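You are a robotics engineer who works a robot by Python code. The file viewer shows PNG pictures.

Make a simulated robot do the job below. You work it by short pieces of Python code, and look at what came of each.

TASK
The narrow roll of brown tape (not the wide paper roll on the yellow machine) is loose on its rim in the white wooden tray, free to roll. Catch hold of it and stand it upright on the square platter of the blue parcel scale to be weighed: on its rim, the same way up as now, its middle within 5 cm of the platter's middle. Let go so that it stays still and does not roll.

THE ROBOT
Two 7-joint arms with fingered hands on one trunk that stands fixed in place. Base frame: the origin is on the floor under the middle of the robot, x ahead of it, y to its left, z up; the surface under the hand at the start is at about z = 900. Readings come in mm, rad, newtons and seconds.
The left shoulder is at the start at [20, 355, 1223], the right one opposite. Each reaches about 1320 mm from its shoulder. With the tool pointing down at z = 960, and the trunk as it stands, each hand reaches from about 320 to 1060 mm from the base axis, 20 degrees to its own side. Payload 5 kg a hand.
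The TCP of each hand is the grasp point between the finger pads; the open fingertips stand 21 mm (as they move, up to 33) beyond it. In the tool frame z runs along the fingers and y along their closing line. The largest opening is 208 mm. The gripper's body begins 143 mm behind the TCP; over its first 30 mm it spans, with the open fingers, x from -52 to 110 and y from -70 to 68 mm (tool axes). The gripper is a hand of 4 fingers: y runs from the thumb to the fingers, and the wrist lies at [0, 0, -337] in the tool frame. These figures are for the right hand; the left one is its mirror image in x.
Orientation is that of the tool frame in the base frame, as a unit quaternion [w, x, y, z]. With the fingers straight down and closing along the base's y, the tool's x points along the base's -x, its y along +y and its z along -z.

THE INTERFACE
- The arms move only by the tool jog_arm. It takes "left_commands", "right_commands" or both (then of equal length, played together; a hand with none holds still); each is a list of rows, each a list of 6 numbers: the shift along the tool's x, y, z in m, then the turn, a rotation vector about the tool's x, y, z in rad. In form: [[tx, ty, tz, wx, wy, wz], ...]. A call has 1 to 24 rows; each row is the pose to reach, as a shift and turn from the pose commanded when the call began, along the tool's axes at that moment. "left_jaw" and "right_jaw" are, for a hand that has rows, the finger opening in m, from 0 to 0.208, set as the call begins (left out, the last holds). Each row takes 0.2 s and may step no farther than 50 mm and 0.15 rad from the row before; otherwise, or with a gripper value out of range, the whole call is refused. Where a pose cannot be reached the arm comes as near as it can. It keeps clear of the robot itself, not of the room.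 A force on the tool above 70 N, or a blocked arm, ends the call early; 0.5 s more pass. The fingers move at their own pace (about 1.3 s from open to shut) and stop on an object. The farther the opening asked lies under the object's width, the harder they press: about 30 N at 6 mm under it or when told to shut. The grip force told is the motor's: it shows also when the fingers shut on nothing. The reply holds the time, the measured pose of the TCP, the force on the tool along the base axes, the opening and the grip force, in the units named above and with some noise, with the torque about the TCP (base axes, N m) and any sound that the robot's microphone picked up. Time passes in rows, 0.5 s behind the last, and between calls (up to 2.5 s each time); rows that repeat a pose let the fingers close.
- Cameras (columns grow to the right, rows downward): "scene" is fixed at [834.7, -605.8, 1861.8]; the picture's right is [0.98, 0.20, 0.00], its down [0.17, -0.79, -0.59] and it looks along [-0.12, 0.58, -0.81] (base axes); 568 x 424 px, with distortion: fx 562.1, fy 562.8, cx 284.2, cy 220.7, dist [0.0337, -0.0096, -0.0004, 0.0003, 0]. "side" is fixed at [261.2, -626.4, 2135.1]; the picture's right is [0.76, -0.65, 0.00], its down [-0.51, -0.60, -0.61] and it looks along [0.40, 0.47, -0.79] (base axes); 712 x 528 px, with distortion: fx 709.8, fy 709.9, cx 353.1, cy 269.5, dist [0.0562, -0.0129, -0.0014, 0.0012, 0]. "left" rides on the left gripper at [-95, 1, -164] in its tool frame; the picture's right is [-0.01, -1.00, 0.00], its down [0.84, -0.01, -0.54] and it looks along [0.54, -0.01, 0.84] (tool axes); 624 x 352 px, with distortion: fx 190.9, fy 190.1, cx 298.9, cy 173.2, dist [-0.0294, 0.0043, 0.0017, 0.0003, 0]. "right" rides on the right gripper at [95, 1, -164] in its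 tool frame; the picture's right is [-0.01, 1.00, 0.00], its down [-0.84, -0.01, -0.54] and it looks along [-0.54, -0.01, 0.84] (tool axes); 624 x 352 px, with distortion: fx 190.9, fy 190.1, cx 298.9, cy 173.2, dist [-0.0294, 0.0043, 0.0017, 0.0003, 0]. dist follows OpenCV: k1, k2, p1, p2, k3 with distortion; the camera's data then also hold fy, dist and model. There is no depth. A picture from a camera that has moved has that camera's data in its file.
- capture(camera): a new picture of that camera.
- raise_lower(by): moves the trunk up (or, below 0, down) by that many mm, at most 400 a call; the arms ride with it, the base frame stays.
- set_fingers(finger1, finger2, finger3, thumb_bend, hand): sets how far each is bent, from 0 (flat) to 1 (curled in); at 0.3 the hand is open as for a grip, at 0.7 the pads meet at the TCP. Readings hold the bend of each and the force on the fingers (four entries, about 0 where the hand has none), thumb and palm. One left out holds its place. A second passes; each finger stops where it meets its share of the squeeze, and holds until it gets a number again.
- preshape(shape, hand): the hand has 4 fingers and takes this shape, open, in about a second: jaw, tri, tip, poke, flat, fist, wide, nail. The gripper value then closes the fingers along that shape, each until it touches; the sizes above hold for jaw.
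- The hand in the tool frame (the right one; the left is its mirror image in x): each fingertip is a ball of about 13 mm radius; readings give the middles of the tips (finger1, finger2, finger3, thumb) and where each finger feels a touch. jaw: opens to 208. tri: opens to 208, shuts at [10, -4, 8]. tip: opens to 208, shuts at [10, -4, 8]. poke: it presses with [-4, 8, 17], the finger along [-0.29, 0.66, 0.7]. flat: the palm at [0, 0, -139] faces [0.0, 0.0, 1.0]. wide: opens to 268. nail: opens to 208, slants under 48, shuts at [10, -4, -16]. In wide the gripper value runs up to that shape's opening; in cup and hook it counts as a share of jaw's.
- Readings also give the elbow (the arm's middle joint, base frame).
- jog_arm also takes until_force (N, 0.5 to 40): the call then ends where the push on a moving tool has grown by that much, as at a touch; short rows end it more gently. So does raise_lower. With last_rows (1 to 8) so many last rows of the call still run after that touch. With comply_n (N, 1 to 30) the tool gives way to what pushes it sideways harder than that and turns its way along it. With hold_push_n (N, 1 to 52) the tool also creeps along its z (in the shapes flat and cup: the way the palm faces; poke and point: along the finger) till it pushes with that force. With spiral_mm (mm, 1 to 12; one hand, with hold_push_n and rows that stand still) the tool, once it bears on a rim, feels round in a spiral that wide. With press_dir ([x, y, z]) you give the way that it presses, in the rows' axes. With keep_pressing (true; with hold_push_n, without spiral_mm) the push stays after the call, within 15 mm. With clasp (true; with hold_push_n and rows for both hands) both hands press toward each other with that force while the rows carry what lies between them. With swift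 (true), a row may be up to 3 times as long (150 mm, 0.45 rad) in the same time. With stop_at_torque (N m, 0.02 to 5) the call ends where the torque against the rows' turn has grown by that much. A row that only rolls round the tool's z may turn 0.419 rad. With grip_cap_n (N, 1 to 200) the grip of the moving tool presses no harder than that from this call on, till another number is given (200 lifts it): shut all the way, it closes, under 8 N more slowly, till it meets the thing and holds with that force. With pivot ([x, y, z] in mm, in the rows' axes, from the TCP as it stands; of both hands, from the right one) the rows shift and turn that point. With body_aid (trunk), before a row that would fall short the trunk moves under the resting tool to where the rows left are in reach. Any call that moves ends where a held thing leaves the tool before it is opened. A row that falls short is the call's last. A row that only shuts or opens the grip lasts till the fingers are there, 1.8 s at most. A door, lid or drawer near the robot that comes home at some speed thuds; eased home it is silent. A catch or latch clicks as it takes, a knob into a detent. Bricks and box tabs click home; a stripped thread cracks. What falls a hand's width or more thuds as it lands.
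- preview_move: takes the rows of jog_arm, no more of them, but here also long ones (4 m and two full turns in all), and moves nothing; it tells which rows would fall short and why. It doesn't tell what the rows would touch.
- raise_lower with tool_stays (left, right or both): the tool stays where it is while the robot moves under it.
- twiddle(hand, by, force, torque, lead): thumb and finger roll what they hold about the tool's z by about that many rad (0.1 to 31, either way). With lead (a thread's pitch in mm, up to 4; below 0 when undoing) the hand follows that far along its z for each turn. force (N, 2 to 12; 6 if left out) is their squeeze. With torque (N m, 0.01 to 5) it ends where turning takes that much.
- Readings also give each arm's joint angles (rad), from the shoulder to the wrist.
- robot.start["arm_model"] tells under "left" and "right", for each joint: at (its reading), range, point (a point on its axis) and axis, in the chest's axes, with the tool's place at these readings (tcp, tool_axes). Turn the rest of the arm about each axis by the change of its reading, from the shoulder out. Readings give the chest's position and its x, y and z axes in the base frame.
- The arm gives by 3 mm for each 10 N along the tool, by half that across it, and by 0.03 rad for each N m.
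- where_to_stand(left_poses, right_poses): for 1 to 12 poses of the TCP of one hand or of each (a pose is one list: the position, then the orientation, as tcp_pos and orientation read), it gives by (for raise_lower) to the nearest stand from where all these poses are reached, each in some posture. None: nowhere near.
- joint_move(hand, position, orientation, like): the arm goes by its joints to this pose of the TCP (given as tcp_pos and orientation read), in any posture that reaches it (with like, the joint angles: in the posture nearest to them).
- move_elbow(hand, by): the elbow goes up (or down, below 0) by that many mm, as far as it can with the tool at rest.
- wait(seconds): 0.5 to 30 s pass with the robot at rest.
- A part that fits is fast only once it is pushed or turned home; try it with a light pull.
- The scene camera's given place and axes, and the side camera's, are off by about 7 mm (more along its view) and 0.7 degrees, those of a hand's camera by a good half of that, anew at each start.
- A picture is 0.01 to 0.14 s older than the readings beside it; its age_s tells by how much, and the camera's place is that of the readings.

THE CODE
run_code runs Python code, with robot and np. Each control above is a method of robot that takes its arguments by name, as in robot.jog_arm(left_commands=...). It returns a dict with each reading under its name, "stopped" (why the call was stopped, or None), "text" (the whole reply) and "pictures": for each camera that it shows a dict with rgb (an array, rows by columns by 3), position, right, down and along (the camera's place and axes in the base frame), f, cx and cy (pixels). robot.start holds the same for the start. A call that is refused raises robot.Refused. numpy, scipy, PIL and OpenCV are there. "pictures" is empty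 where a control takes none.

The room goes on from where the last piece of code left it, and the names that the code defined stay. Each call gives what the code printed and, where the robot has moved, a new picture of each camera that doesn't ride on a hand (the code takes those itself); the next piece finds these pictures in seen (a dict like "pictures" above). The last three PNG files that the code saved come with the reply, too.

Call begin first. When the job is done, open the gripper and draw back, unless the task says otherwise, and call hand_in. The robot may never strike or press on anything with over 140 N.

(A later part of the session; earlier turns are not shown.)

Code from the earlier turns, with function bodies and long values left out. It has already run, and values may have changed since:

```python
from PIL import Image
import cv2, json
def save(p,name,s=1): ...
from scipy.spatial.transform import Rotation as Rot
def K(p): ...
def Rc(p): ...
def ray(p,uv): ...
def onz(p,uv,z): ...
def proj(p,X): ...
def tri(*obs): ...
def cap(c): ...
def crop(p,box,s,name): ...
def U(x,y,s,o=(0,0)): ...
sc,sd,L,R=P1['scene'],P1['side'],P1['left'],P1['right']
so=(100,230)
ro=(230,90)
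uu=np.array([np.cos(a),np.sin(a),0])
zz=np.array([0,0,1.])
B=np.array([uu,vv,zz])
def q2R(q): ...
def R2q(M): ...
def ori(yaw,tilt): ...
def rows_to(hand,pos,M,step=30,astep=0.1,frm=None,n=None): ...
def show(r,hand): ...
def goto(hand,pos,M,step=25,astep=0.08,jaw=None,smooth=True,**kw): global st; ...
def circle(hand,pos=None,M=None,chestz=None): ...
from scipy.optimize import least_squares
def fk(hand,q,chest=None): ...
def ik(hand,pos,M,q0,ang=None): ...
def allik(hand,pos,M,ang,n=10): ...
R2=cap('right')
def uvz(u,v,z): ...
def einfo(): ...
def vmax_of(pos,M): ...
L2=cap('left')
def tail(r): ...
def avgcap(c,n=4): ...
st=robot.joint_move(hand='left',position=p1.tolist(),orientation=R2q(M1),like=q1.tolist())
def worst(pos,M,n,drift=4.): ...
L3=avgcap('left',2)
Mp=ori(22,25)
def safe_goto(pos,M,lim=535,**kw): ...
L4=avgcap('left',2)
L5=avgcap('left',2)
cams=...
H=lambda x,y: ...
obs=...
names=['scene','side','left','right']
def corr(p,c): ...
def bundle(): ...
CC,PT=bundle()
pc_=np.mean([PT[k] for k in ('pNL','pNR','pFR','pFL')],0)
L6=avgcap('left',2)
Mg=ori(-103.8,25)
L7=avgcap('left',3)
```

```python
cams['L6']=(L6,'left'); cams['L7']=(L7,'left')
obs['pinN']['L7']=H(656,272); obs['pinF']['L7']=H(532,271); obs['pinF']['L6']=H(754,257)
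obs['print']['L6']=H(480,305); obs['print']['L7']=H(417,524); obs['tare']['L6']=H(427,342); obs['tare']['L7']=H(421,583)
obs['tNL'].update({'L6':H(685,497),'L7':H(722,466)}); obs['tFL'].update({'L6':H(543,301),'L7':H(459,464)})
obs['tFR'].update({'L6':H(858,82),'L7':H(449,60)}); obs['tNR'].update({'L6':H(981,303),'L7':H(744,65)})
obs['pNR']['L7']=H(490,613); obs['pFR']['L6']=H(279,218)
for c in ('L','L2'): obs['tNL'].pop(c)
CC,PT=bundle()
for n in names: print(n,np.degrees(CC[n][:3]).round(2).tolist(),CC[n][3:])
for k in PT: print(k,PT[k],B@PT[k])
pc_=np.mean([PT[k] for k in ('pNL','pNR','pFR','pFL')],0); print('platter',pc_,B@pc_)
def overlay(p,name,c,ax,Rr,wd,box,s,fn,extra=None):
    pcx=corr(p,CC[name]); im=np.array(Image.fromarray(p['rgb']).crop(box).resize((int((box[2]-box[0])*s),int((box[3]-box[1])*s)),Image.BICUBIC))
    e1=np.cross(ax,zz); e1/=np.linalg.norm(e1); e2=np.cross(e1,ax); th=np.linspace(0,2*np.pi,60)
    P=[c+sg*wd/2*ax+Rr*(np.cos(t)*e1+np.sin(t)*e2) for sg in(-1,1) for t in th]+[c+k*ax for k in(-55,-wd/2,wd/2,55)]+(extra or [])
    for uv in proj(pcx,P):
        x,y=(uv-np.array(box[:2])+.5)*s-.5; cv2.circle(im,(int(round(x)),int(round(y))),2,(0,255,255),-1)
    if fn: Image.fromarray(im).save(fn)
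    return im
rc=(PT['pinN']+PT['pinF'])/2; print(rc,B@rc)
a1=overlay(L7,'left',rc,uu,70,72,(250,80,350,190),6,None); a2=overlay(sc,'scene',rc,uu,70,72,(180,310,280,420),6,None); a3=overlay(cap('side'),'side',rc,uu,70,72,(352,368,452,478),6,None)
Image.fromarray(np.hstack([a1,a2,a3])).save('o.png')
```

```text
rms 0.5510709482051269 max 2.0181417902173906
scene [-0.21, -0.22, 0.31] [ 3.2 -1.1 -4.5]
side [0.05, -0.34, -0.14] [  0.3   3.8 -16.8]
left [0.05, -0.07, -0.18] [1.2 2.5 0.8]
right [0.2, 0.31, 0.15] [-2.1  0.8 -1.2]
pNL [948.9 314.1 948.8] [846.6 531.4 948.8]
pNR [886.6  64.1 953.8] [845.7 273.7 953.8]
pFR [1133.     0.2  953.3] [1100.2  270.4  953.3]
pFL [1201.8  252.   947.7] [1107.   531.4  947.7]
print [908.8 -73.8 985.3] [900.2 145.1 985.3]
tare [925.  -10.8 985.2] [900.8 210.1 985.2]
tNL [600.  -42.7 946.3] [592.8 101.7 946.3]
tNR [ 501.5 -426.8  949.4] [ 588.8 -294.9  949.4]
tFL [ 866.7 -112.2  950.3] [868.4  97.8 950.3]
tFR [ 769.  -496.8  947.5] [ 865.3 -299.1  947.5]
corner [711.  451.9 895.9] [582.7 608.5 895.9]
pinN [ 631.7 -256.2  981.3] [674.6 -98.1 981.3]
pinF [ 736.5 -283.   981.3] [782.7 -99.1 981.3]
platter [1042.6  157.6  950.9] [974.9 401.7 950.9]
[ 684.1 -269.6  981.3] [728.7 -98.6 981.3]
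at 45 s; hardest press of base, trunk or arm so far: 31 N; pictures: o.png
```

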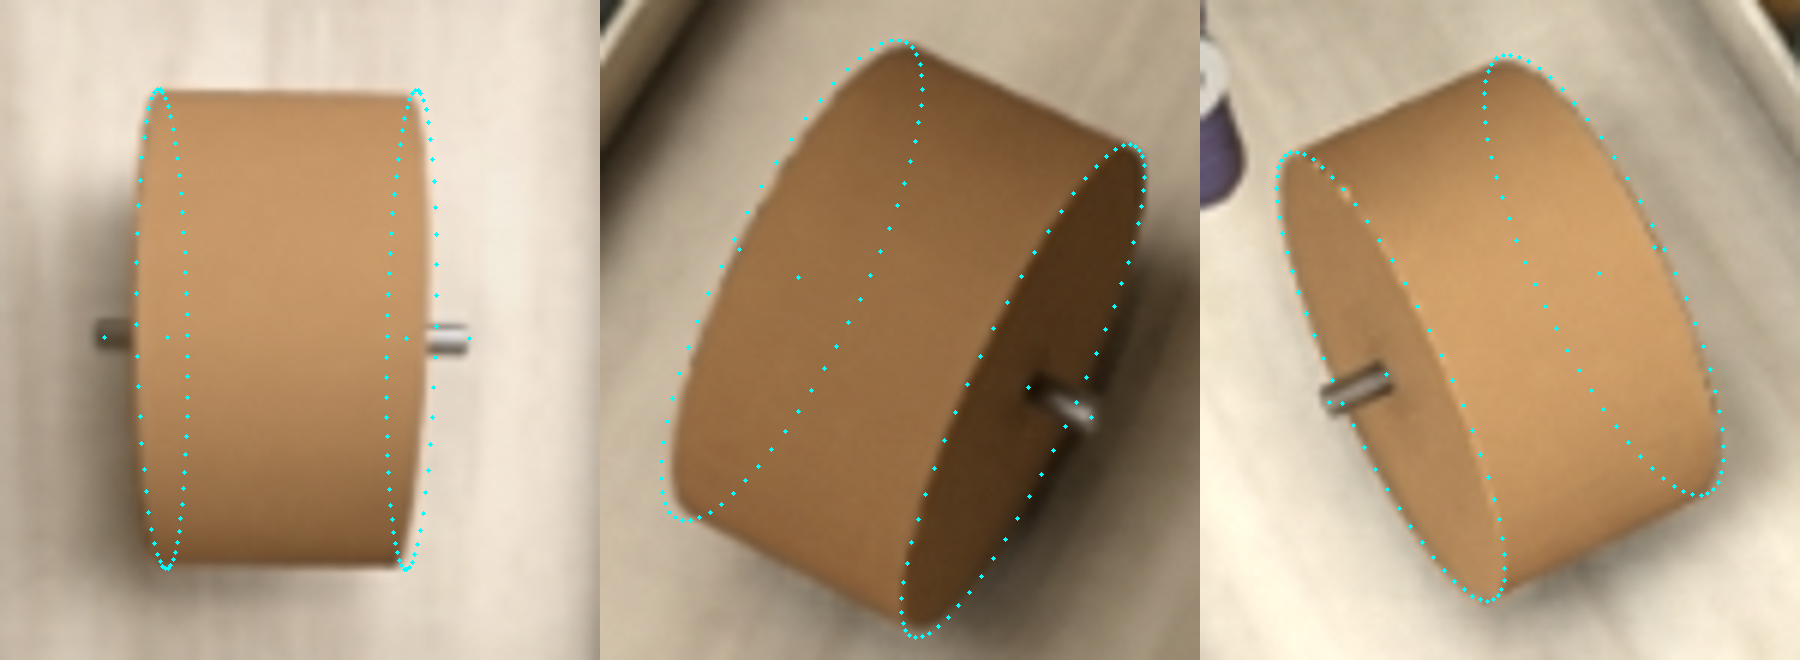

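```python
rc=uvz(729.3,-98.6,981.0); Mg=ori(-104.2,25)
safe_goto(rc-110*Mg[:,2],Mg,step=20)
safe_goto(rc-45*Mg[:,2],Mg,step=15,until_force=6)
L8=avgcap('left',3)
print(st['left_fingertips'])
a1=overlay(L8,'left',rc,uu,69.5,70,(150,40,450,352),4,'o.png')
```

```text
path vmax 452 every row is in reach
left t 46.7 stop None tcp [ 694.5 -226.  1080.3] uvz [ 728.4  -53.8 1080.3] F [-0.7, -0.8, -1.2] T [-0.05, -0.01, -0.01] open 156.8 grip 0.1 elbow uvz [ 420.4  443.  1352.8] q [1.834, 0.021, -1.628, 1.187, 2.108, -1.281, 0.885]
   | left joints allow a turn about the tool's z of: [3.84, -2.443] | chest position: [0.5, -0.6, 1221.0] | hardest press of base, trunk or arm so far: 31 N | stops so far: 3
   swivel 79 elbow v 443 vmax 450
path vmax 450 every row is in reach
left t 49.9 stop None tcp [ 690.  -251.  1022.3] uvz [ 730.   -79.2 1022.3] F [0.5, 0.6, -0.6] T [0.0, 0.0, -0.01] open 156.8 grip 0.1 elbow uvz [ 428.6  423.9 1324.7] q [1.78, -0.014, -1.67, 1.196, 2.063, -1.204, 0.899]
   | left joints allow a turn about the tool's z of: [3.84, -2.443] | chest position: [-1.1, 0.2, 1225.9] | hardest press of base, trunk or arm so far: 31 N | stops so far: 3
   swivel 79 elbow v 424 vmax 434
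[[-29.1, 91.3, 8.0], [28.7, 91.9, 7.6], [28.9, -92.3, 8.1], [-28.9, -94.1, 8.5]]
at 50 s; hardest press of base, trunk or arm so far: 31 N; pictures: scene, side, o.png
```

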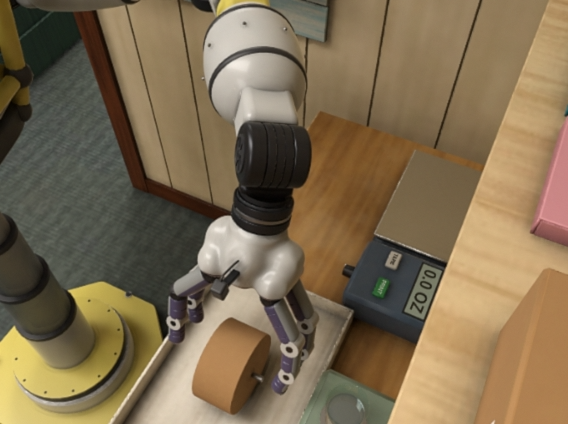

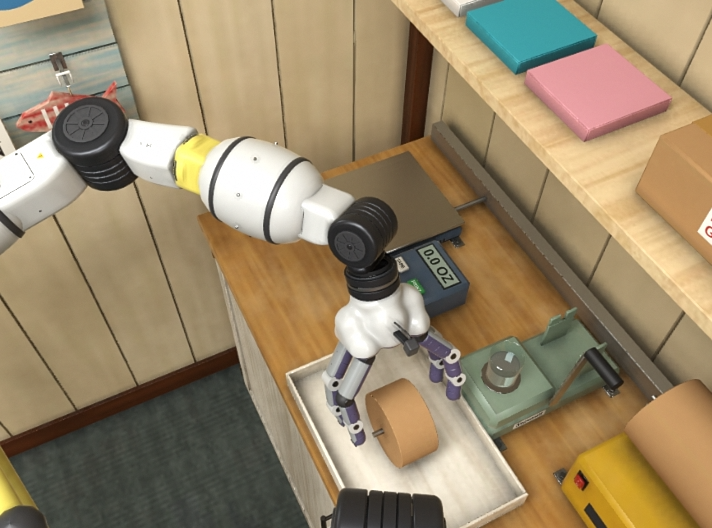

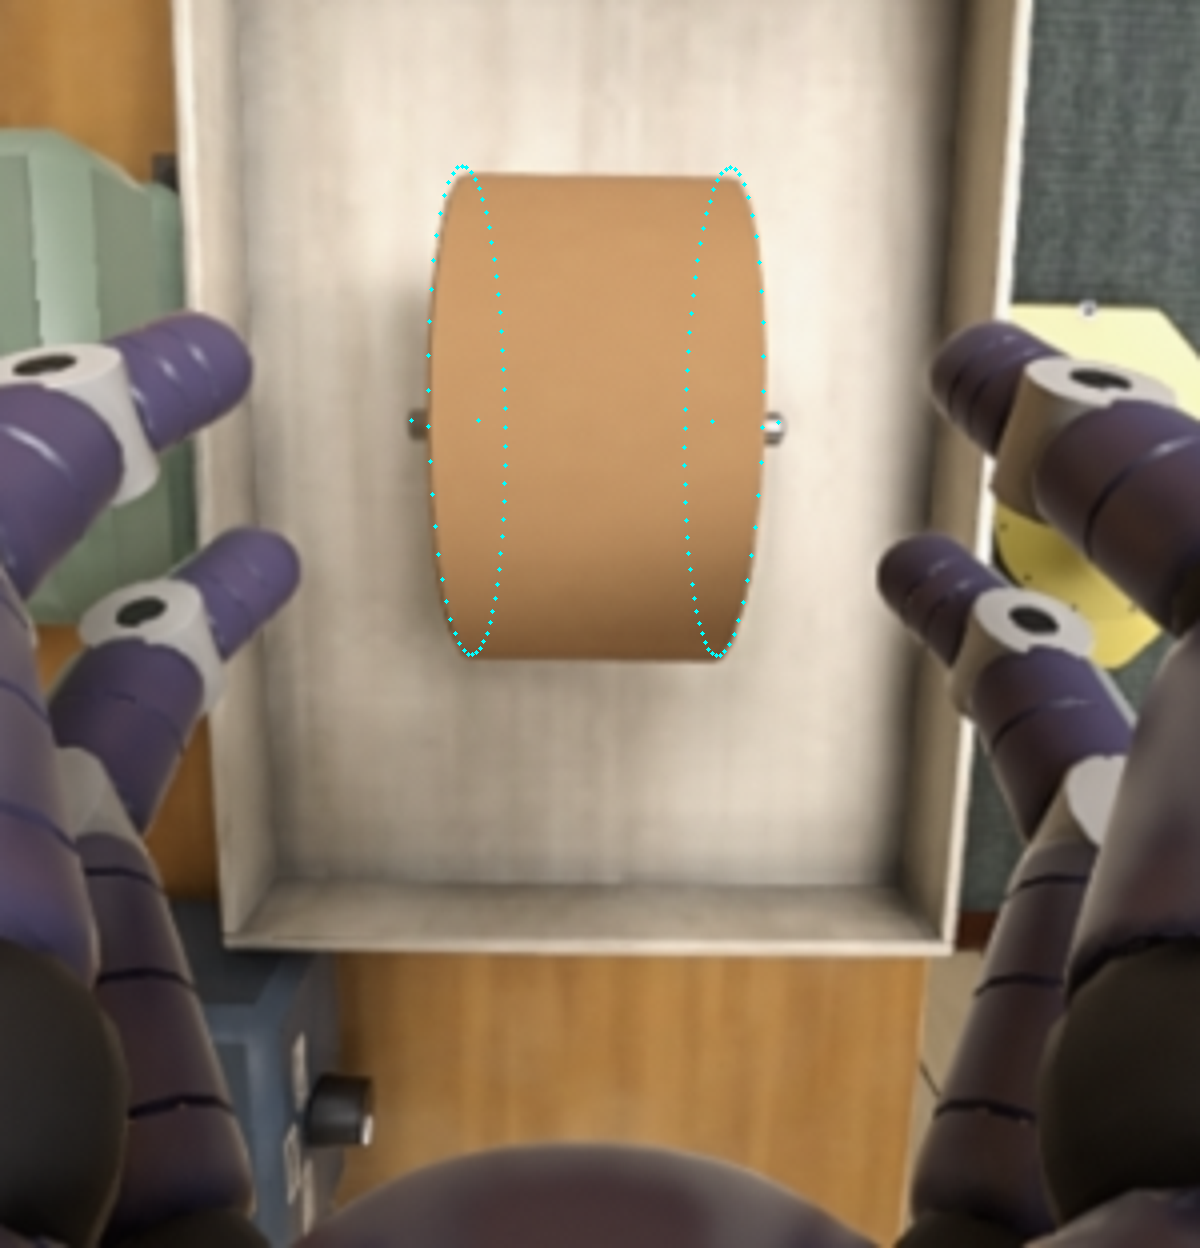

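```python
rc=uvz(729.0,-97.3,980.5)
safe_goto(rc-8*Mg[:,2],Mg,step=12,until_force=5)
Z=[[0,0,0,0,0,0]]
st=robot.jog_arm(left_commands=Z*3,left_jaw=0.12); show(st,'left')
st=robot.jog_arm(left_commands=Z*3,left_jaw=0.09); show(st,'left'); print(st['left_fingertips'],st['left_finger forces'],st['left_orientation'],R2q(Mg))
L9=avgcap('left',3)
a1=overlay(L9,'left',rc,uu,69.5,70,(170,40,430,352),3,None)
a2=overlay(cap('scene'),'scene',rc,uu,69.5,70,(160,268,310,424),6,None); a3=overlay(cap('side'),'side',rc,uu,69.5,70,(325,335,475,491),6,None)
Image.fromarray(a1).save('o.png'); Image.fromarray(np.hstack([a2,a3])).save('o2.png')
```

```text
path vmax 434 every row is in reach
left t 51.9 stop None tcp [ 685.2 -265.2  987.2] uvz [728.7 -94.1 987.2] F [-0.7, 0.1, 0.8] T [0.01, 0.02, 0.03] open 156.8 grip 0.1 elbow uvz [ 434.6  417.  1308.6] q [1.738, -0.03, -1.681, 1.203, 2.026, -1.166, 0.911]
   | left joints allow a turn about the tool's z of: [3.84, -2.443] | chest position: [-1.0, 0.2, 1225.6] | hardest press of base, trunk or arm so far: 31 N | stops so far: 3
   swivel 79 elbow v 417 vmax 427
left t 53.5 stop None tcp [ 685.3 -265.2  987.2] uvz [728.8 -94.1 987.2] F [-0.3, -1.2, 0.2] T [0.01, 0.05, -0.02] open 119.8 grip 0.0 elbow uvz [ 434.6  417.  1308.6] q [1.738, -0.03, -1.681, 1.203, 2.026, -1.164, 0.911]
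left t 55.1 stop None tcp [ 685.3 -265.2  987.2] uvz [728.8 -94.1 987.2] F [0.3, -0.8, 0.5] T [-0.04, 0.0, -0.01] open 89.9 grip 0.1 elbow uvz [ 434.6  417.  1308.6] q [1.738, -0.03, -1.681, 1.203, 2.026, -1.164, 0.911]
[[-29.1, 58.0, 8.9], [28.7, 57.6, 7.8], [29.6, -57.8, 8.8], [-29.0, -57.1, 7.8]] [0.1, 0.0, 0.0, 0.1, 0.0, 0.0] [0.137, 0.77, 0.599, -0.171] [0.13295565155730554, 0.7703796413059953, 0.5997241880894675, -0.1707890546863217]
at 55 s; hardest press of base, trunk or arm so far: 31 N; pictures: scene, side, o.png, o2.png
```

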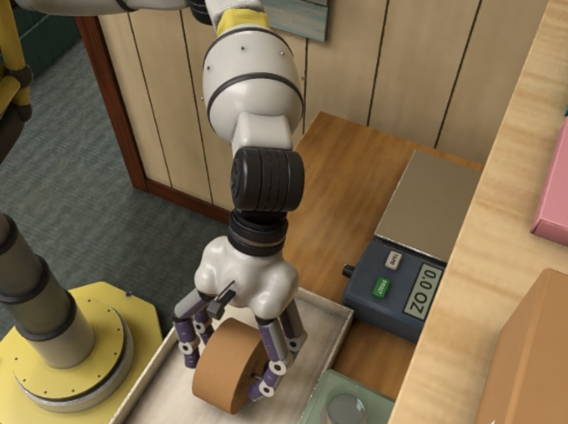

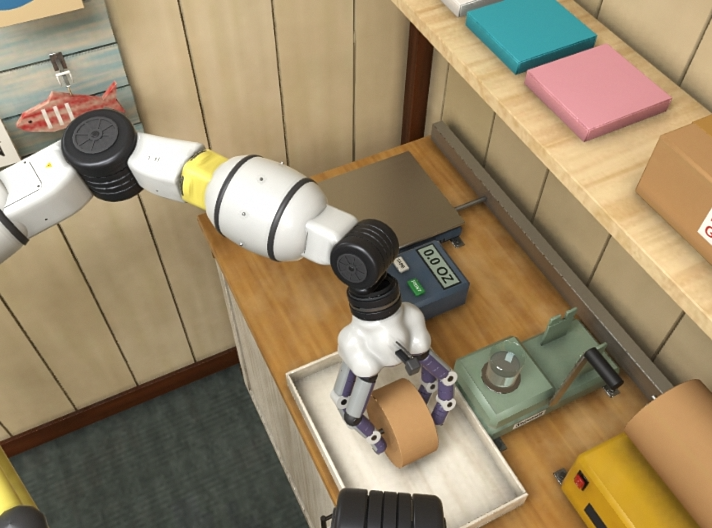

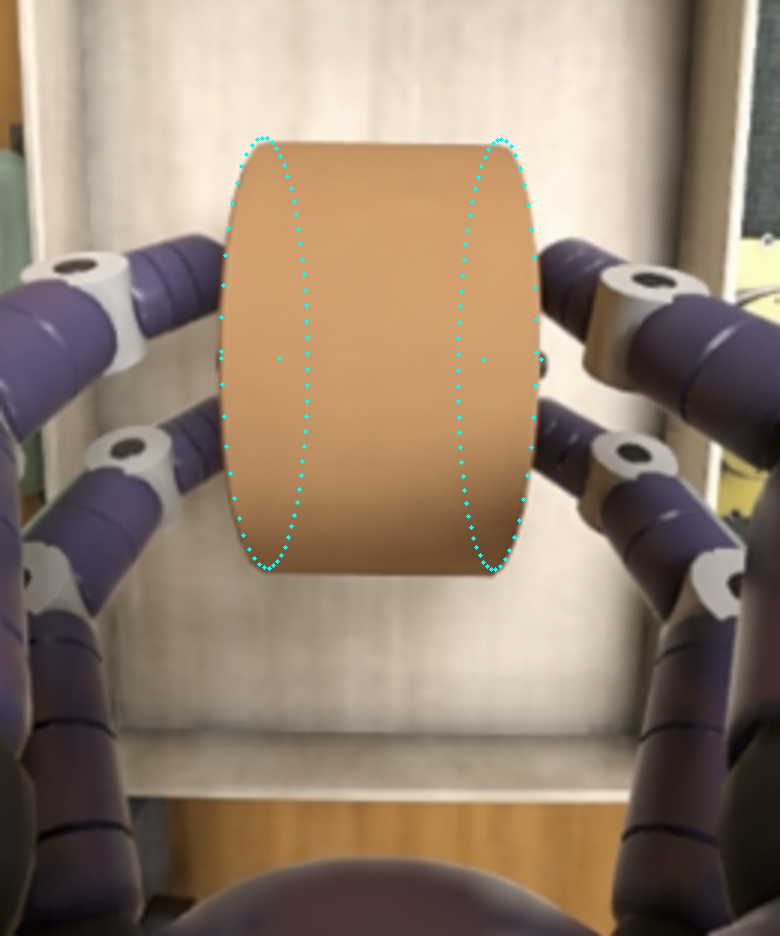

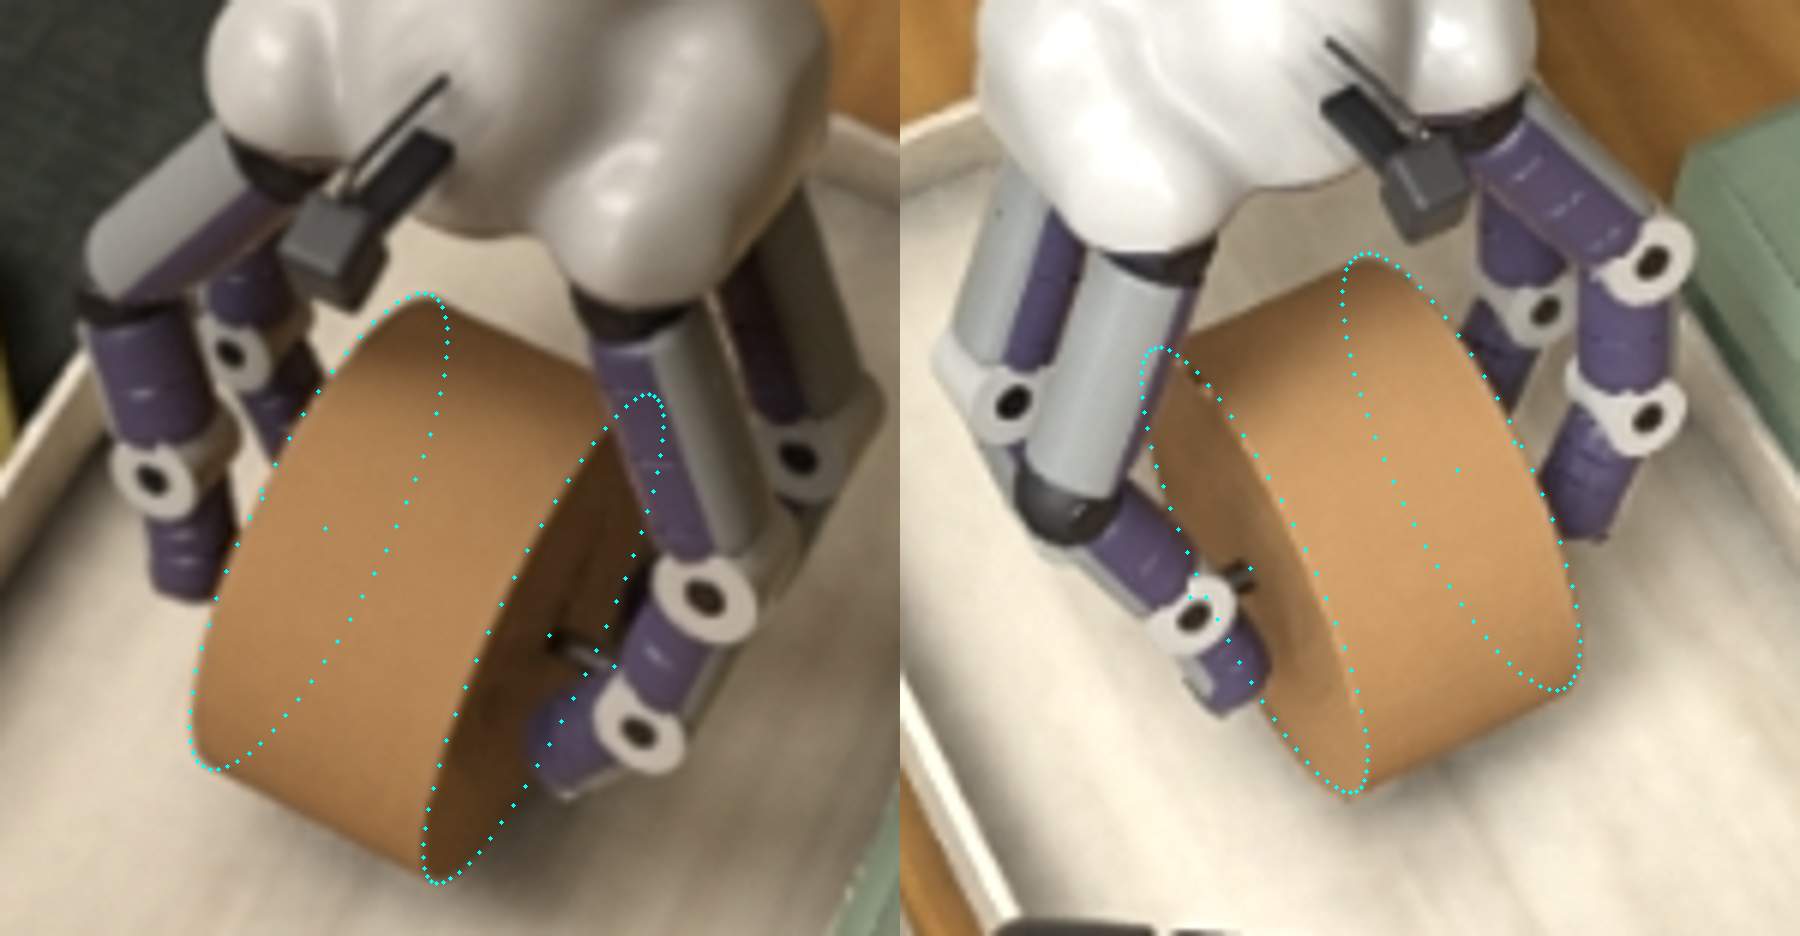

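```python
for j in (0.078,0.072,0.060):
    st=robot.jog_arm(left_commands=Z*4,left_jaw=j); show(st,'left'); print(st['left_fingertips'],st['left_finger forces'])
print(st['text'])
G0=dict(st); L10=avgcap('left',3)
overlay(L10,'left',rc,uu,69.5,70,(170,40,430,352),3,'o.png');
```

```text
left t 56.5 stop None tcp [ 685.3 -265.2  987.2] uvz [728.8 -94.1 987.2] F [0.2, -0.7, -0.1] T [-0.01, 0.05, 0.03] open 77.5 grip 0.1 elbow uvz [ 434.6  417.  1308.6] q [1.738, -0.03, -1.681, 1.203, 2.026, -1.164, 0.911]
[[-29.1, 50.9, 7.2], [28.8, 50.8, 7.2], [28.8, -51.2, 8.4], [-29.0, -50.5, 7.9]] [0.0, 0.0, 0.1, 0.0, 0.1, 0.0]
left t 58.0 stop None tcp [ 685.5 -265.4  986.8] uvz [729.  -94.2 986.8] F [0.7, -0.6, 0.3] T [0.03, 0.02, 0.02] open 70.5 grip 0.1 elbow uvz [ 433.6  416.8 1311.9] q [1.761, -0.033, -1.7, 1.197, 2.058, -1.159, 0.902]
[[-29.5, 49.0, 8.9], [28.6, 49.3, 8.5], [28.7, -49.2, 8.9], [-29.9, -49.3, 9.1]] [0.2, 0.2, 0.1, 0.1, 0.0, 0.1]
left t 60.0 stop None tcp [ 686.1 -264.6  986. ] uvz [729.4 -93.3 986. ] F [-0.4, 0.2, -0.6] T [0.02, 0.03, 0.0] open 66.2 grip 29.8 elbow uvz [ 431.9  415.5 1308.7] q [1.761, -0.031, -1.7, 1.201, 2.056, -1.157, 0.904]
[[-28.8, 45.1, 8.0], [28.6, 44.3, 7.4], [28.9, -45.1, 7.8], [-30.1, -44.4, 7.9]] [26.5, 26.3, 25.9, 0.0, 27.3, 0.0]
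clock: 60.0
left_tcp_pos: [686.1, -264.6, 986.0]
left_orientation: [0.137, 0.77, 0.599, -0.17]
left_ft_force: [-0.4, 0.2, -0.6]
left_mean force: [-0.27, -0.61, -0.04]
left_torque: [0.02, 0.03, 0.0]
left_opening: 66.2
left_grip_force: 29.8
left_shape: jaw
left_bend: [0.58, 0.58, 0.58, 0.57]
left_finger forces: [26.5, 26.3, 25.9, 0.0, 27.3, 0.0]
left_fingertips: [[-28.8, 45.1, 8.0], [28.6, 44.3, 7.4], [28.9, -45.1, 7.8], [-30.1, -44.4, 7.9]]
left_touch: [[-30.5, 35.6, 7.7], [28.8, 36.4, 8.0], [28.9, -36.6, 8.3], [-30.6, -36.5, 7.7]]
left_joint angles: [1.761, -0.031, -1.7, 1.201, 2.056, -1.157, 0.904]
left_elbow: [518.5, 300.5, 1308.7]
right_tcp_pos: [388.7, -518.5, 1219.2]
right_orientation: [0.0, 0.035, 0.999, 0.001]
right_ft_force: [0.0, -0.5, -0.7]
right_mean force: [0.12, 0.17, -0.21]
right_torque: [0.02, 0.0, -0.05]
right_opening: 207.9
right_grip_force: 0.0
right_shape: jaw
right_bend: [0.3, 0.3, 0.3, 0.3]
right_finger forces: [0.1, 0.0, 0.0, 0.0, 0.0, 0.0]
right_fingertips: [[29.1, 116.7, 9.0], [-29.5, 116.4, 9.8], [-29.2, -115.8, 8.9], [29.5, -117.4, 8.0]]
right_joint angles: [0.044, 1.976, 0.543, 2.164, -0.895, 1.777, 2.412]
right_elbow: [44.4, -817.7, 1439.3]
left joints allow a turn about the tool's z of: [3.84, -2.443]
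trunk travel left (down, up): [-596.0, 25.0]
chest position: [-0.7, 0.9, 1218.7]
chest axes: [[1.0, 0.0, -0.0003], [0.0, 1.0, 0.0001], [0.0003, -0.0001, 1.0]]
hardest press of base, trunk or arm so far: 31 N
stops so far: 3
at 60 s; hardest press of base, trunk or arm so far: 31 N; pictures: scene, side, o.png
```

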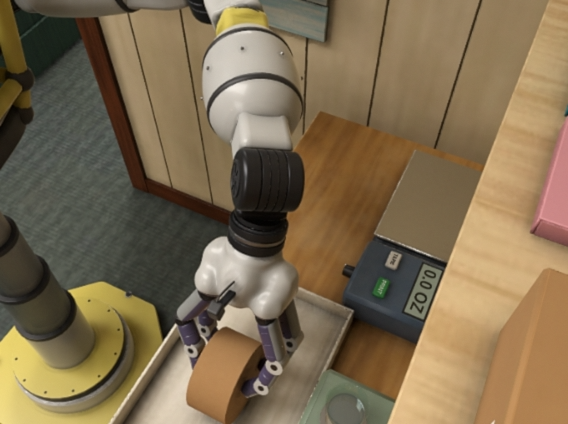

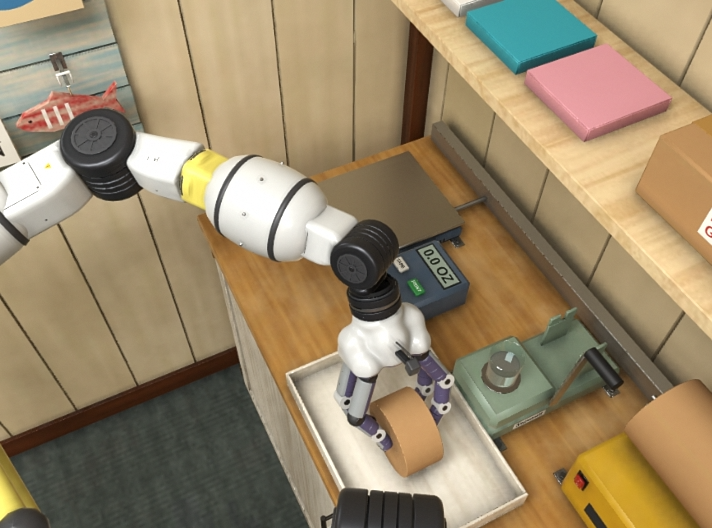

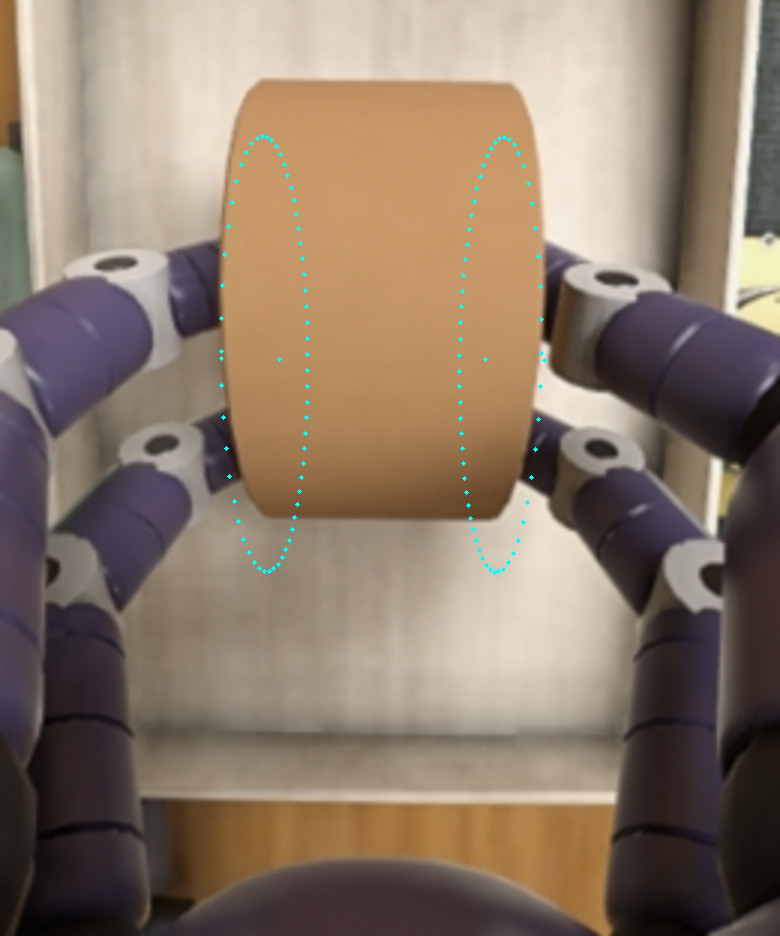

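```python
def edges(p,guess,cols=(285,315),win=9):
    im=p['rgb'][:,cols[0]:cols[1]].astype(float).mean(1)
    g=np.linalg.norm(np.diff(im,axis=0),axis=1); out=[]
    for y0 in guess:
        a0=int(round(y0))-win; k=a0+int(np.argmax(g[a0:a0+2*win+1])); w_=g[k-2:k+3]-g[k-2:k+3].min()
        out.append(float((w_*np.arange(k-2,k+3)).sum()/w_.sum()+.5))
    return out
def rollpos(p,guess,Rr=69.5,cols=(285,315),win=9):
    pcx=corr(p,CC['left']); e=edges(p,guess,cols,win); cx=(cols[0]+cols[1]-1)/2
    o,d1=ray(pcx,(cx,e[0])); _,d2=ray(pcx,(cx,e[1])); h=np.arccos(d1@d2)/2; m=(d1+d2)/np.linalg.norm(d1+d2)
    return o+m*Rr/np.sin(h),e
for nm,p,gs in [('L7',L7,(95,174)),('L8',L8,(84,205)),('L9',L9,(87,231)),('L10',L10,(66,213))]:
    X,e=rollpos(p,gs); print(nm,B@X,np.round(e,2).tolist())
```

```text
L7 [724.8 -98.6 980.9] [94.79, 174.07]
L8 [727.9 -96.8 979.9] [83.29, 204.64]
L9 [726.2 -95.6 981.3] [87.31, 231.29]
L10 [ 726.7 -113.6  978.2] [66.38, 212.63]
at 60 s; hardest press of base, trunk or arm so far: 31 N; pictures: none, as the robot has not moved
```

```python
def rel(d,n,jaw=None,hold=0,smooth=True,**kw):
    global st
    M0=q2R(st['left_orientation']); t=M0.T@np.array(d,float)/1000
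    s=np.arange(1,n+1)/n
    if smooth: s=3*s*s-2*s**3
    rows=[list(map(float,np.r_[t*k,0,0,0])) for k in list(s)+[1]*hold]
    a_={'left_commands':rows}
    if jaw is not None: a_['left_jaw']=jaw
    st=robot.jog_arm(**a_,**kw); brief(); return st
def brief():
    M=q2R(st['left_orientation'])
    print('t',st['clock'],st['stopped'],'uvz',B@np.array(st['left_tcp_pos']),'F',st.get('left_mean force',st['left_ft_force']),'T',st['left_torque'],'open',st['left_opening'],'grip',st['left_grip_force'],st['left_finger forces'],'chest',st['chest position'][2],'ytilt %.2f tilt %.2f'%(np.degrees(np.arcsin(M[2,1])),np.degrees(np.arccos(-M[2,2]))))
rcg=uvz(729.2,-113.6,980.5); Mg0=q2R(G0['left_orientation']); off=Mg0.T@(rcg-np.array(G0['left_tcp_pos'])); print(off)
rel([0,0,20],8,hold=3)
st=robot.wait(seconds=1); brief()
p=avgcap('left',2); print(edges(p,(66,213)))
```

```text
[-16.   -0.1  13.6]
t 63.0 None uvz [ 730.1  -94.1 1009. ] F [-0.02, -0.23, -7.86] T [0.17, -0.03, 0.01] open 66.2 grip 30.3 [26.4, 26.5, 25.8, 0.0, 27.0, 0.0] chest 1218.7 ytilt 0.02 tilt 25.20
t 64.0 None uvz [ 730.1  -94.  1008.9] F [-0.12, -0.05, -7.71] T [0.15, -0.02, 0.0] open 66.2 grip 30.0 [26.5, 26.5, 25.9, 0.0, 27.0, 0.0] chest 1218.7 ytilt 0.02 tilt 25.20
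[66.44029044617582, 212.62009002954613]
at 64 s; hardest press of base, trunk or arm so far: 31 N; pictures: scene, side
```

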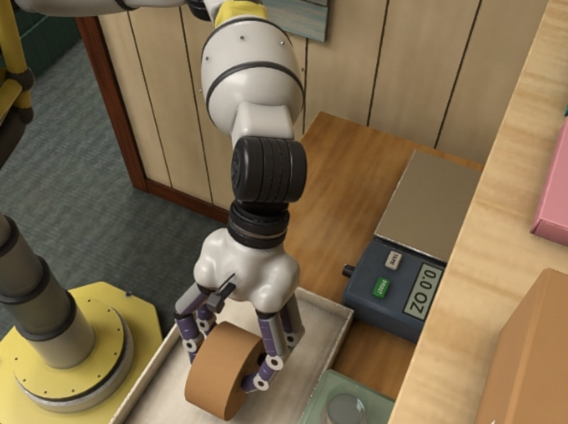

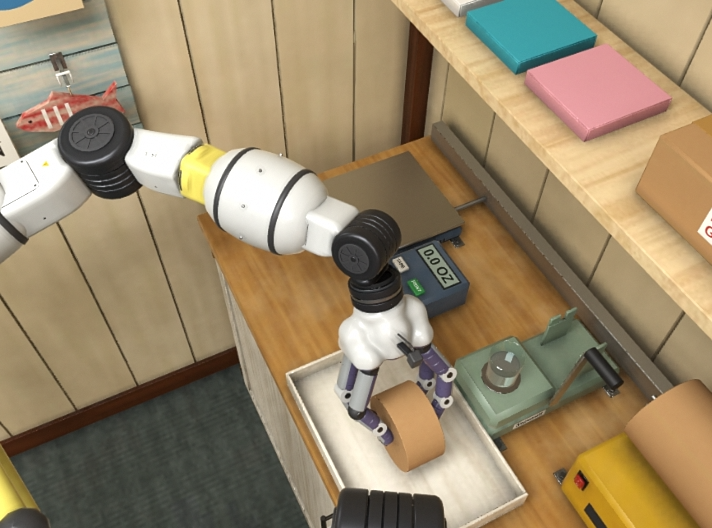

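```python
M40=ori(-104.2,40)
safe_goto(uvz(729.2,-96,1000)-M40@off,M40,step=6,astep=0.04)
def rollc(): return np.array(st['left_tcp_pos'])+q2R(st['left_orientation'])@off
brief(); print('roll',B@rollc())
dz=986-rollc()[2]
rel([0,0,dz],6,hold=3); print('roll',B@rollc())
for k in range(8):
    rel([0,0,-1.5],2,hold=4); print('roll',B@rollc())
    if st['left_mean force'][2]>-6.5: break
```

```text
path vmax 504 every row is in reach
left t 66.4 stop None tcp [ 690.8 -247.8  997.8] uvz [730.  -75.9 997.8] F [-0.1, -0.3, -8.7] T [0.17, -0.03, -0.01] open 66.2 grip 29.6 elbow uvz [ 424.7  499.2 1254.5] q [1.639, 0.129, -1.595, 1.309, 2.103, -1.03, 0.798]
   | left joints allow a turn about the tool's z of: [3.84, -2.618] | chest position: [0.8, 0.0, 1219.1] | hardest press of base, trunk or arm so far: 31 N | stops so far: 3
   swivel 87 elbow v 499 vmax 503
t 66.4 None uvz [730.  -75.9 997.8] F [-0.1, -0.3, -8.7] T [0.17, -0.03, -0.01] open 66.2 grip 29.6 [26.5, 26.6, 25.8, 0.0, 27.1, 0.1] chest 1219.1 ytilt 0.12 tilt 39.90
roll [729.6 -96.9 997.6]
t 68.2 None uvz [729.3 -74.5 986.6] F [-0.03, -0.02, -7.87] T [0.14, -0.01, -0.01] open 66.2 grip 30.0 [26.6, 26.6, 26.0, 0.0, 27.1, 0.1] chest 1219.1 ytilt 0.12 tilt 39.90
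roll [729.  -95.5 986.4]
t 69.5 None uvz [729.1 -74.2 985.8] F [-0.17, -0.2, -7.64] T [0.16, -0.04, 0.04] open 66.2 grip 30.0 [26.5, 26.7, 25.9, 0.0, 27.0, 0.0] chest 1219.1 ytilt 0.10 tilt 39.93
roll [728.7 -95.3 985.6]
t 70.8 None uvz [730.1 -73.3 984. ] F [-0.16, -0.35, -7.68] T [0.15, -0.03, -0.04] open 66.2 grip 29.7 [26.5, 26.6, 25.9, 0.1, 27.1, 0.0] chest 1219.1 ytilt 0.10 tilt 39.93
roll [729.7 -94.3 983.8]
t 72.1 None uvz [729.3 -74.4 982.4] F [-0.8, 0.7, -5.1] T [0.12, -0.1, 0.0] open 66.2 grip 30.4 [26.3, 26.7, 26.1, 0.0, 27.5, 0.0] chest 1219.1 ytilt 0.36 tilt 40.13
roll [729.  -95.4 982.3]
at 72 s; hardest press of base, trunk or arm so far: 31 N; pictures: scene, side
```

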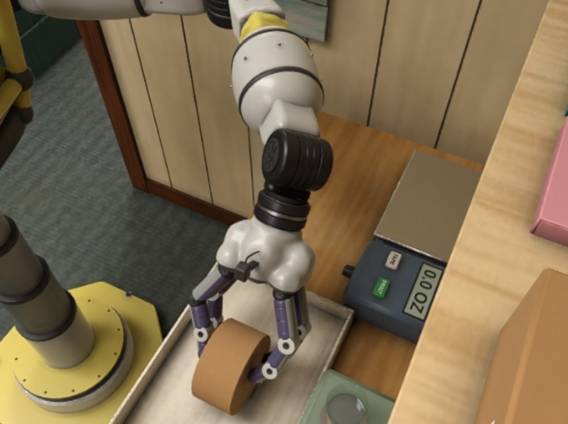

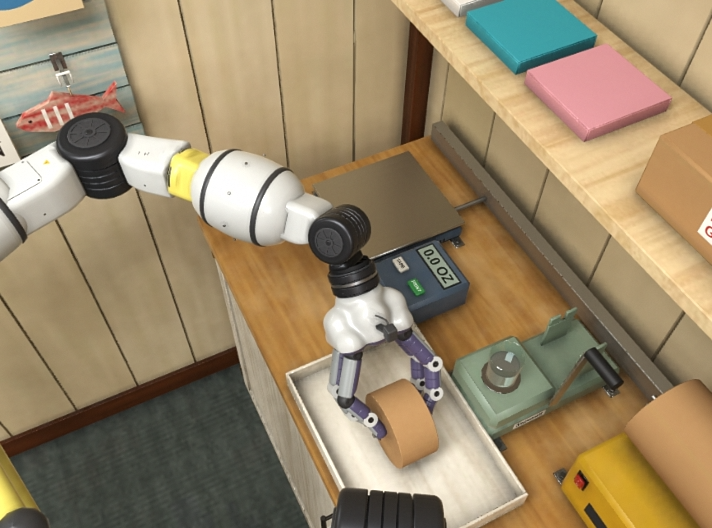

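```python
def settle(target=0.0,tol=0.7,n=6):
    global st
    for k in range(n):
        st=robot.wait(seconds=0.5)
        fz=st.get('left_mean force',st['left_ft_force'])[2]; brief()
        if abs(fz-target)<tol: break
        rel([0,0,float(np.clip((fz-target)*0.25,-1.2,1.2))],2,hold=2)
settle()
eg=[66.4,212.6]
def watch(n=1,dt=0.5,quiet=False):
    global eg,st
    for i in range(n):
        p=cap('left'); X,eg=rollpos(p,eg,win=7); print('    t',st['clock'],'edges',np.round(eg,2).tolist(),'roll',np.round(B@X,1))
        if i<n-1: st=robot.wait(seconds=dt)
watch()
for c in (15,7,3,1):
    st=robot.jog_arm(left_commands=Z*4,left_jaw=0.06,grip_cap_n=c); brief(); watch()
print(st['left_fingertips'],st['left_bend'])
```

```text
t 72.6 None uvz [729.3 -74.4 982.3] F [-0.4, 0.47, -4.8] T [0.11, -0.1, 0.01] open 66.2 grip 29.9 [26.4, 26.7, 26.1, 0.0, 27.5, 0.0] chest 1219.1 ytilt 0.33 tilt 40.06
t 73.5 None uvz [729.8 -74.2 982.2] F [-2.14, 0.7, -2.06] T [0.07, -0.04, -0.01] open 66.2 grip 29.8 [26.3, 26.5, 26.4, 0.0, 28.2, 0.1] chest 1219.1 ytilt 0.29 tilt 40.22
t 74.0 None uvz [730.5 -73.8 981.8] F [-2.11, 0.94, -1.2] T [0.02, -0.03, -0.02] open 66.3 grip 30.5 [26.3, 26.5, 26.5, 0.1, 28.2, 0.0] chest 1219.1 ytilt 0.29 tilt 40.22
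t 74.9 None uvz [730.3 -73.8 981.8] F [-0.81, 0.6, -0.24] T [0.01, -0.07, 0.0] open 66.2 grip 30.1 [26.6, 26.7, 26.3, 0.1, 28.1, 0.1] chest 1219.1 ytilt 0.29 tilt 40.22
t 75.4 None uvz [730.3 -73.7 981.8] F [-1.2, 0.61, -0.69] T [0.01, -0.05, 0.01] open 66.2 grip 30.2 [26.6, 26.6, 26.2, 0.1, 28.1, 0.0] chest 1219.1 ytilt 0.29 tilt 40.22
    t 75.4 edges [66.37, 212.83] roll [726.8 -95.6 980.7]
t 76.7 None uvz [730.6 -73.7 982. ] F [-0.65, 0.22, -0.05] T [0.02, 0.07, -0.05] open 66.1 grip 14.7 [15.1, 15.7, 15.7, 0.1, 15.0, 0.0] chest 1219.1 ytilt 0.19 tilt 40.41
    t 76.7 edges [66.36, 212.59] roll [726.9 -95.1 981.4]
t 78.0 None uvz [730.5 -73.7 982.2] F [0.21, 0.1, 0.67] T [0.01, 0.06, 0.01] open 66.7 grip 7.1 [7.4, 6.9, 7.4, 0.0, 6.9, 0.1] chest 1219.1 ytilt 0.13 tilt 40.42
    t 78.0 edges [66.35, 212.45] roll [726.8 -95.2 981.4]
t 79.0 None uvz [730.6 -73.7 982.1] F [0.35, 0.28, 1.05] T [0.01, -0.03, -0.03] open 68.9 grip 2.8 [3.3, 3.5, 3.1, 0.1, 3.3, 0.1] chest 1219.1 ytilt 0.19 tilt 40.41
    t 79.0 edges [66.32, 212.54] roll [727.  -95.1 981.4]
t 80.2 None uvz [730.3 -73.6 982.2] F [0.01, 0.41, 1.06] T [0.06, 0.03, 0.01] open 68.5 grip 0.6 [1.7, 1.5, 1.4, 0.1, 1.9, 0.0] chest 1219.1 ytilt 0.19 tilt 40.41
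    t 80.2 edges [66.31, 212.34] roll [726.7 -95.2 981.4]
[[-28.4, 46.8, 8.0], [29.0, 47.5, 8.4], [28.4, -48.1, 8.8], [-30.6, -47.2, 8.8]] [0.57, 0.57, 0.57, 0.57]
at 80 s; hardest press of base, trunk or arm so far: 31 N; pictures: scene, side
```

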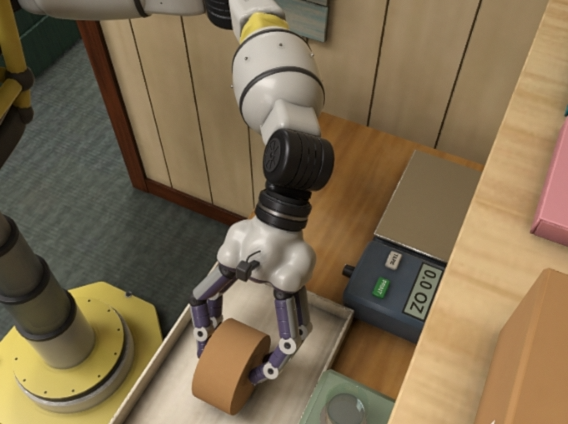

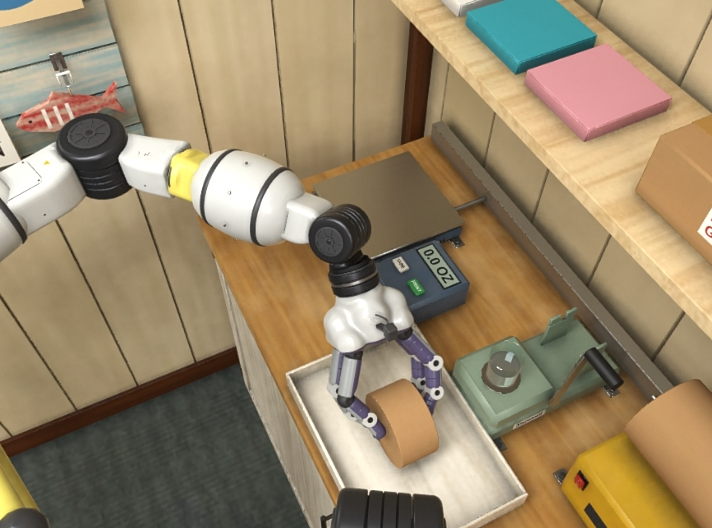

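```python
st=robot.wait(seconds=1); brief()
st=robot.jog_arm(left_commands=Z*1,left_jaw=0.080); brief(); watch(6,0.5); brief()
```

```text
t 81.2 None uvz [730.3 -73.5 982.2] F [-0.09, 0.69, 1.27] T [0.02, 0.01, -0.03] open 68.4 grip 0.9 [1.7, 1.3, 1.2, 0.1, 1.9, 0.0] chest 1219.1 ytilt 0.17 tilt 40.26
t 83.0 None uvz [730.  -74.3 984.6] F [-0.1, -0.24, -0.46] T [-0.01, 0.02, 0.0] open 79.0 grip 0.1 [0.0, 0.0, 0.1, 0.1, 0.0, 0.1] chest 1219.1 ytilt 0.19 tilt 40.41
    t 83.0 edges [64.1, 209.97] roll [728.4 -98.9 979.3]
    t 83.7 edges [68.34, 202.83] roll [ 728.2 -105.3  965.1]
    t 84.3 edges [62.14, 199.07] roll [ 728.3 -109.2  968.5]
    t 84.9 edges [67.24, 196.57] roll [ 728.2 -111.9  957.9]
    t 85.4 edges [65.05, 189.65] roll [ 728.  -120.   950.7]
    t 85.9 edges [63.19, 187.73] roll [ 728.  -122.2  950.5]
t 85.9 None uvz [730.  -74.3 984.6] F [-0.23, -0.38, -0.1] T [-0.01, 0.03, 0.01] open 79.0 grip 0.0 [0.0, 0.0, 0.0, 0.0, 0.1, 0.0] chest 1219.1 ytilt 0.19 tilt 40.41
at 86 s; hardest press of base, trunk or arm so far: 31 N; pictures: scene, side
```

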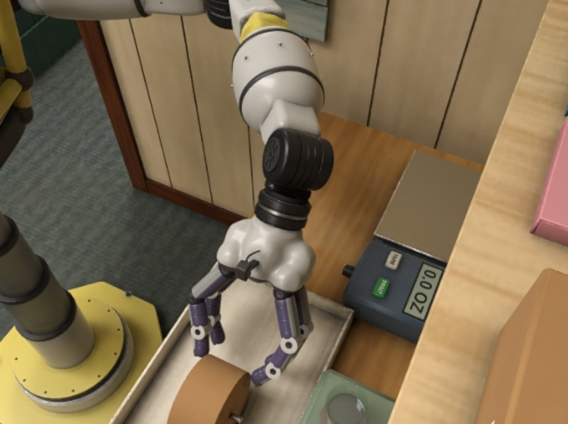

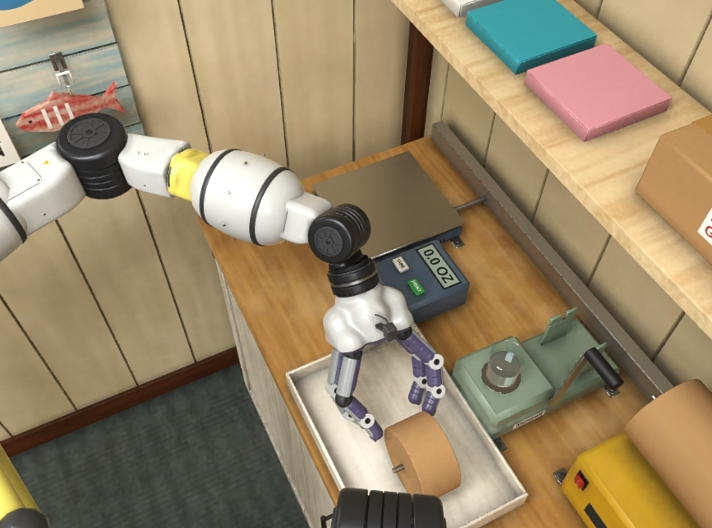

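```python
def brownmask(rgb):
    hsv=cv2.cvtColor(rgb,cv2.COLOR_RGB2HSV); return hsv[...,1].astype(float)
def rolledges(p,y0=0,y1=300,cols=(292,306)):
    s=brownmask(p['rgb'])[:,cols[0]:cols[1]].mean(1); return s
log=[]
for i in range(8):
    p=cap('left'); log.append((st['clock'],p,cap('side')))
    st=robot.wait(seconds=0.5)
print([l[0] for l in log])
Image.fromarray(np.hstack([l[1]['rgb'][:260,240:360] for l in log])).resize((1920,520)).save('o.png')
Image.fromarray(np.hstack([l[2]['rgb'][380:528,370:490] for l in log])).resize((1920,296)).save('o2.png')
```

```text
[85.9, 86.4, 86.9, 87.4, 87.9, 88.5, 89.0, 89.5]
at 90 s; hardest press of base, trunk or arm so far: 31 N; pictures: scene, side, o.png, o2.png
```

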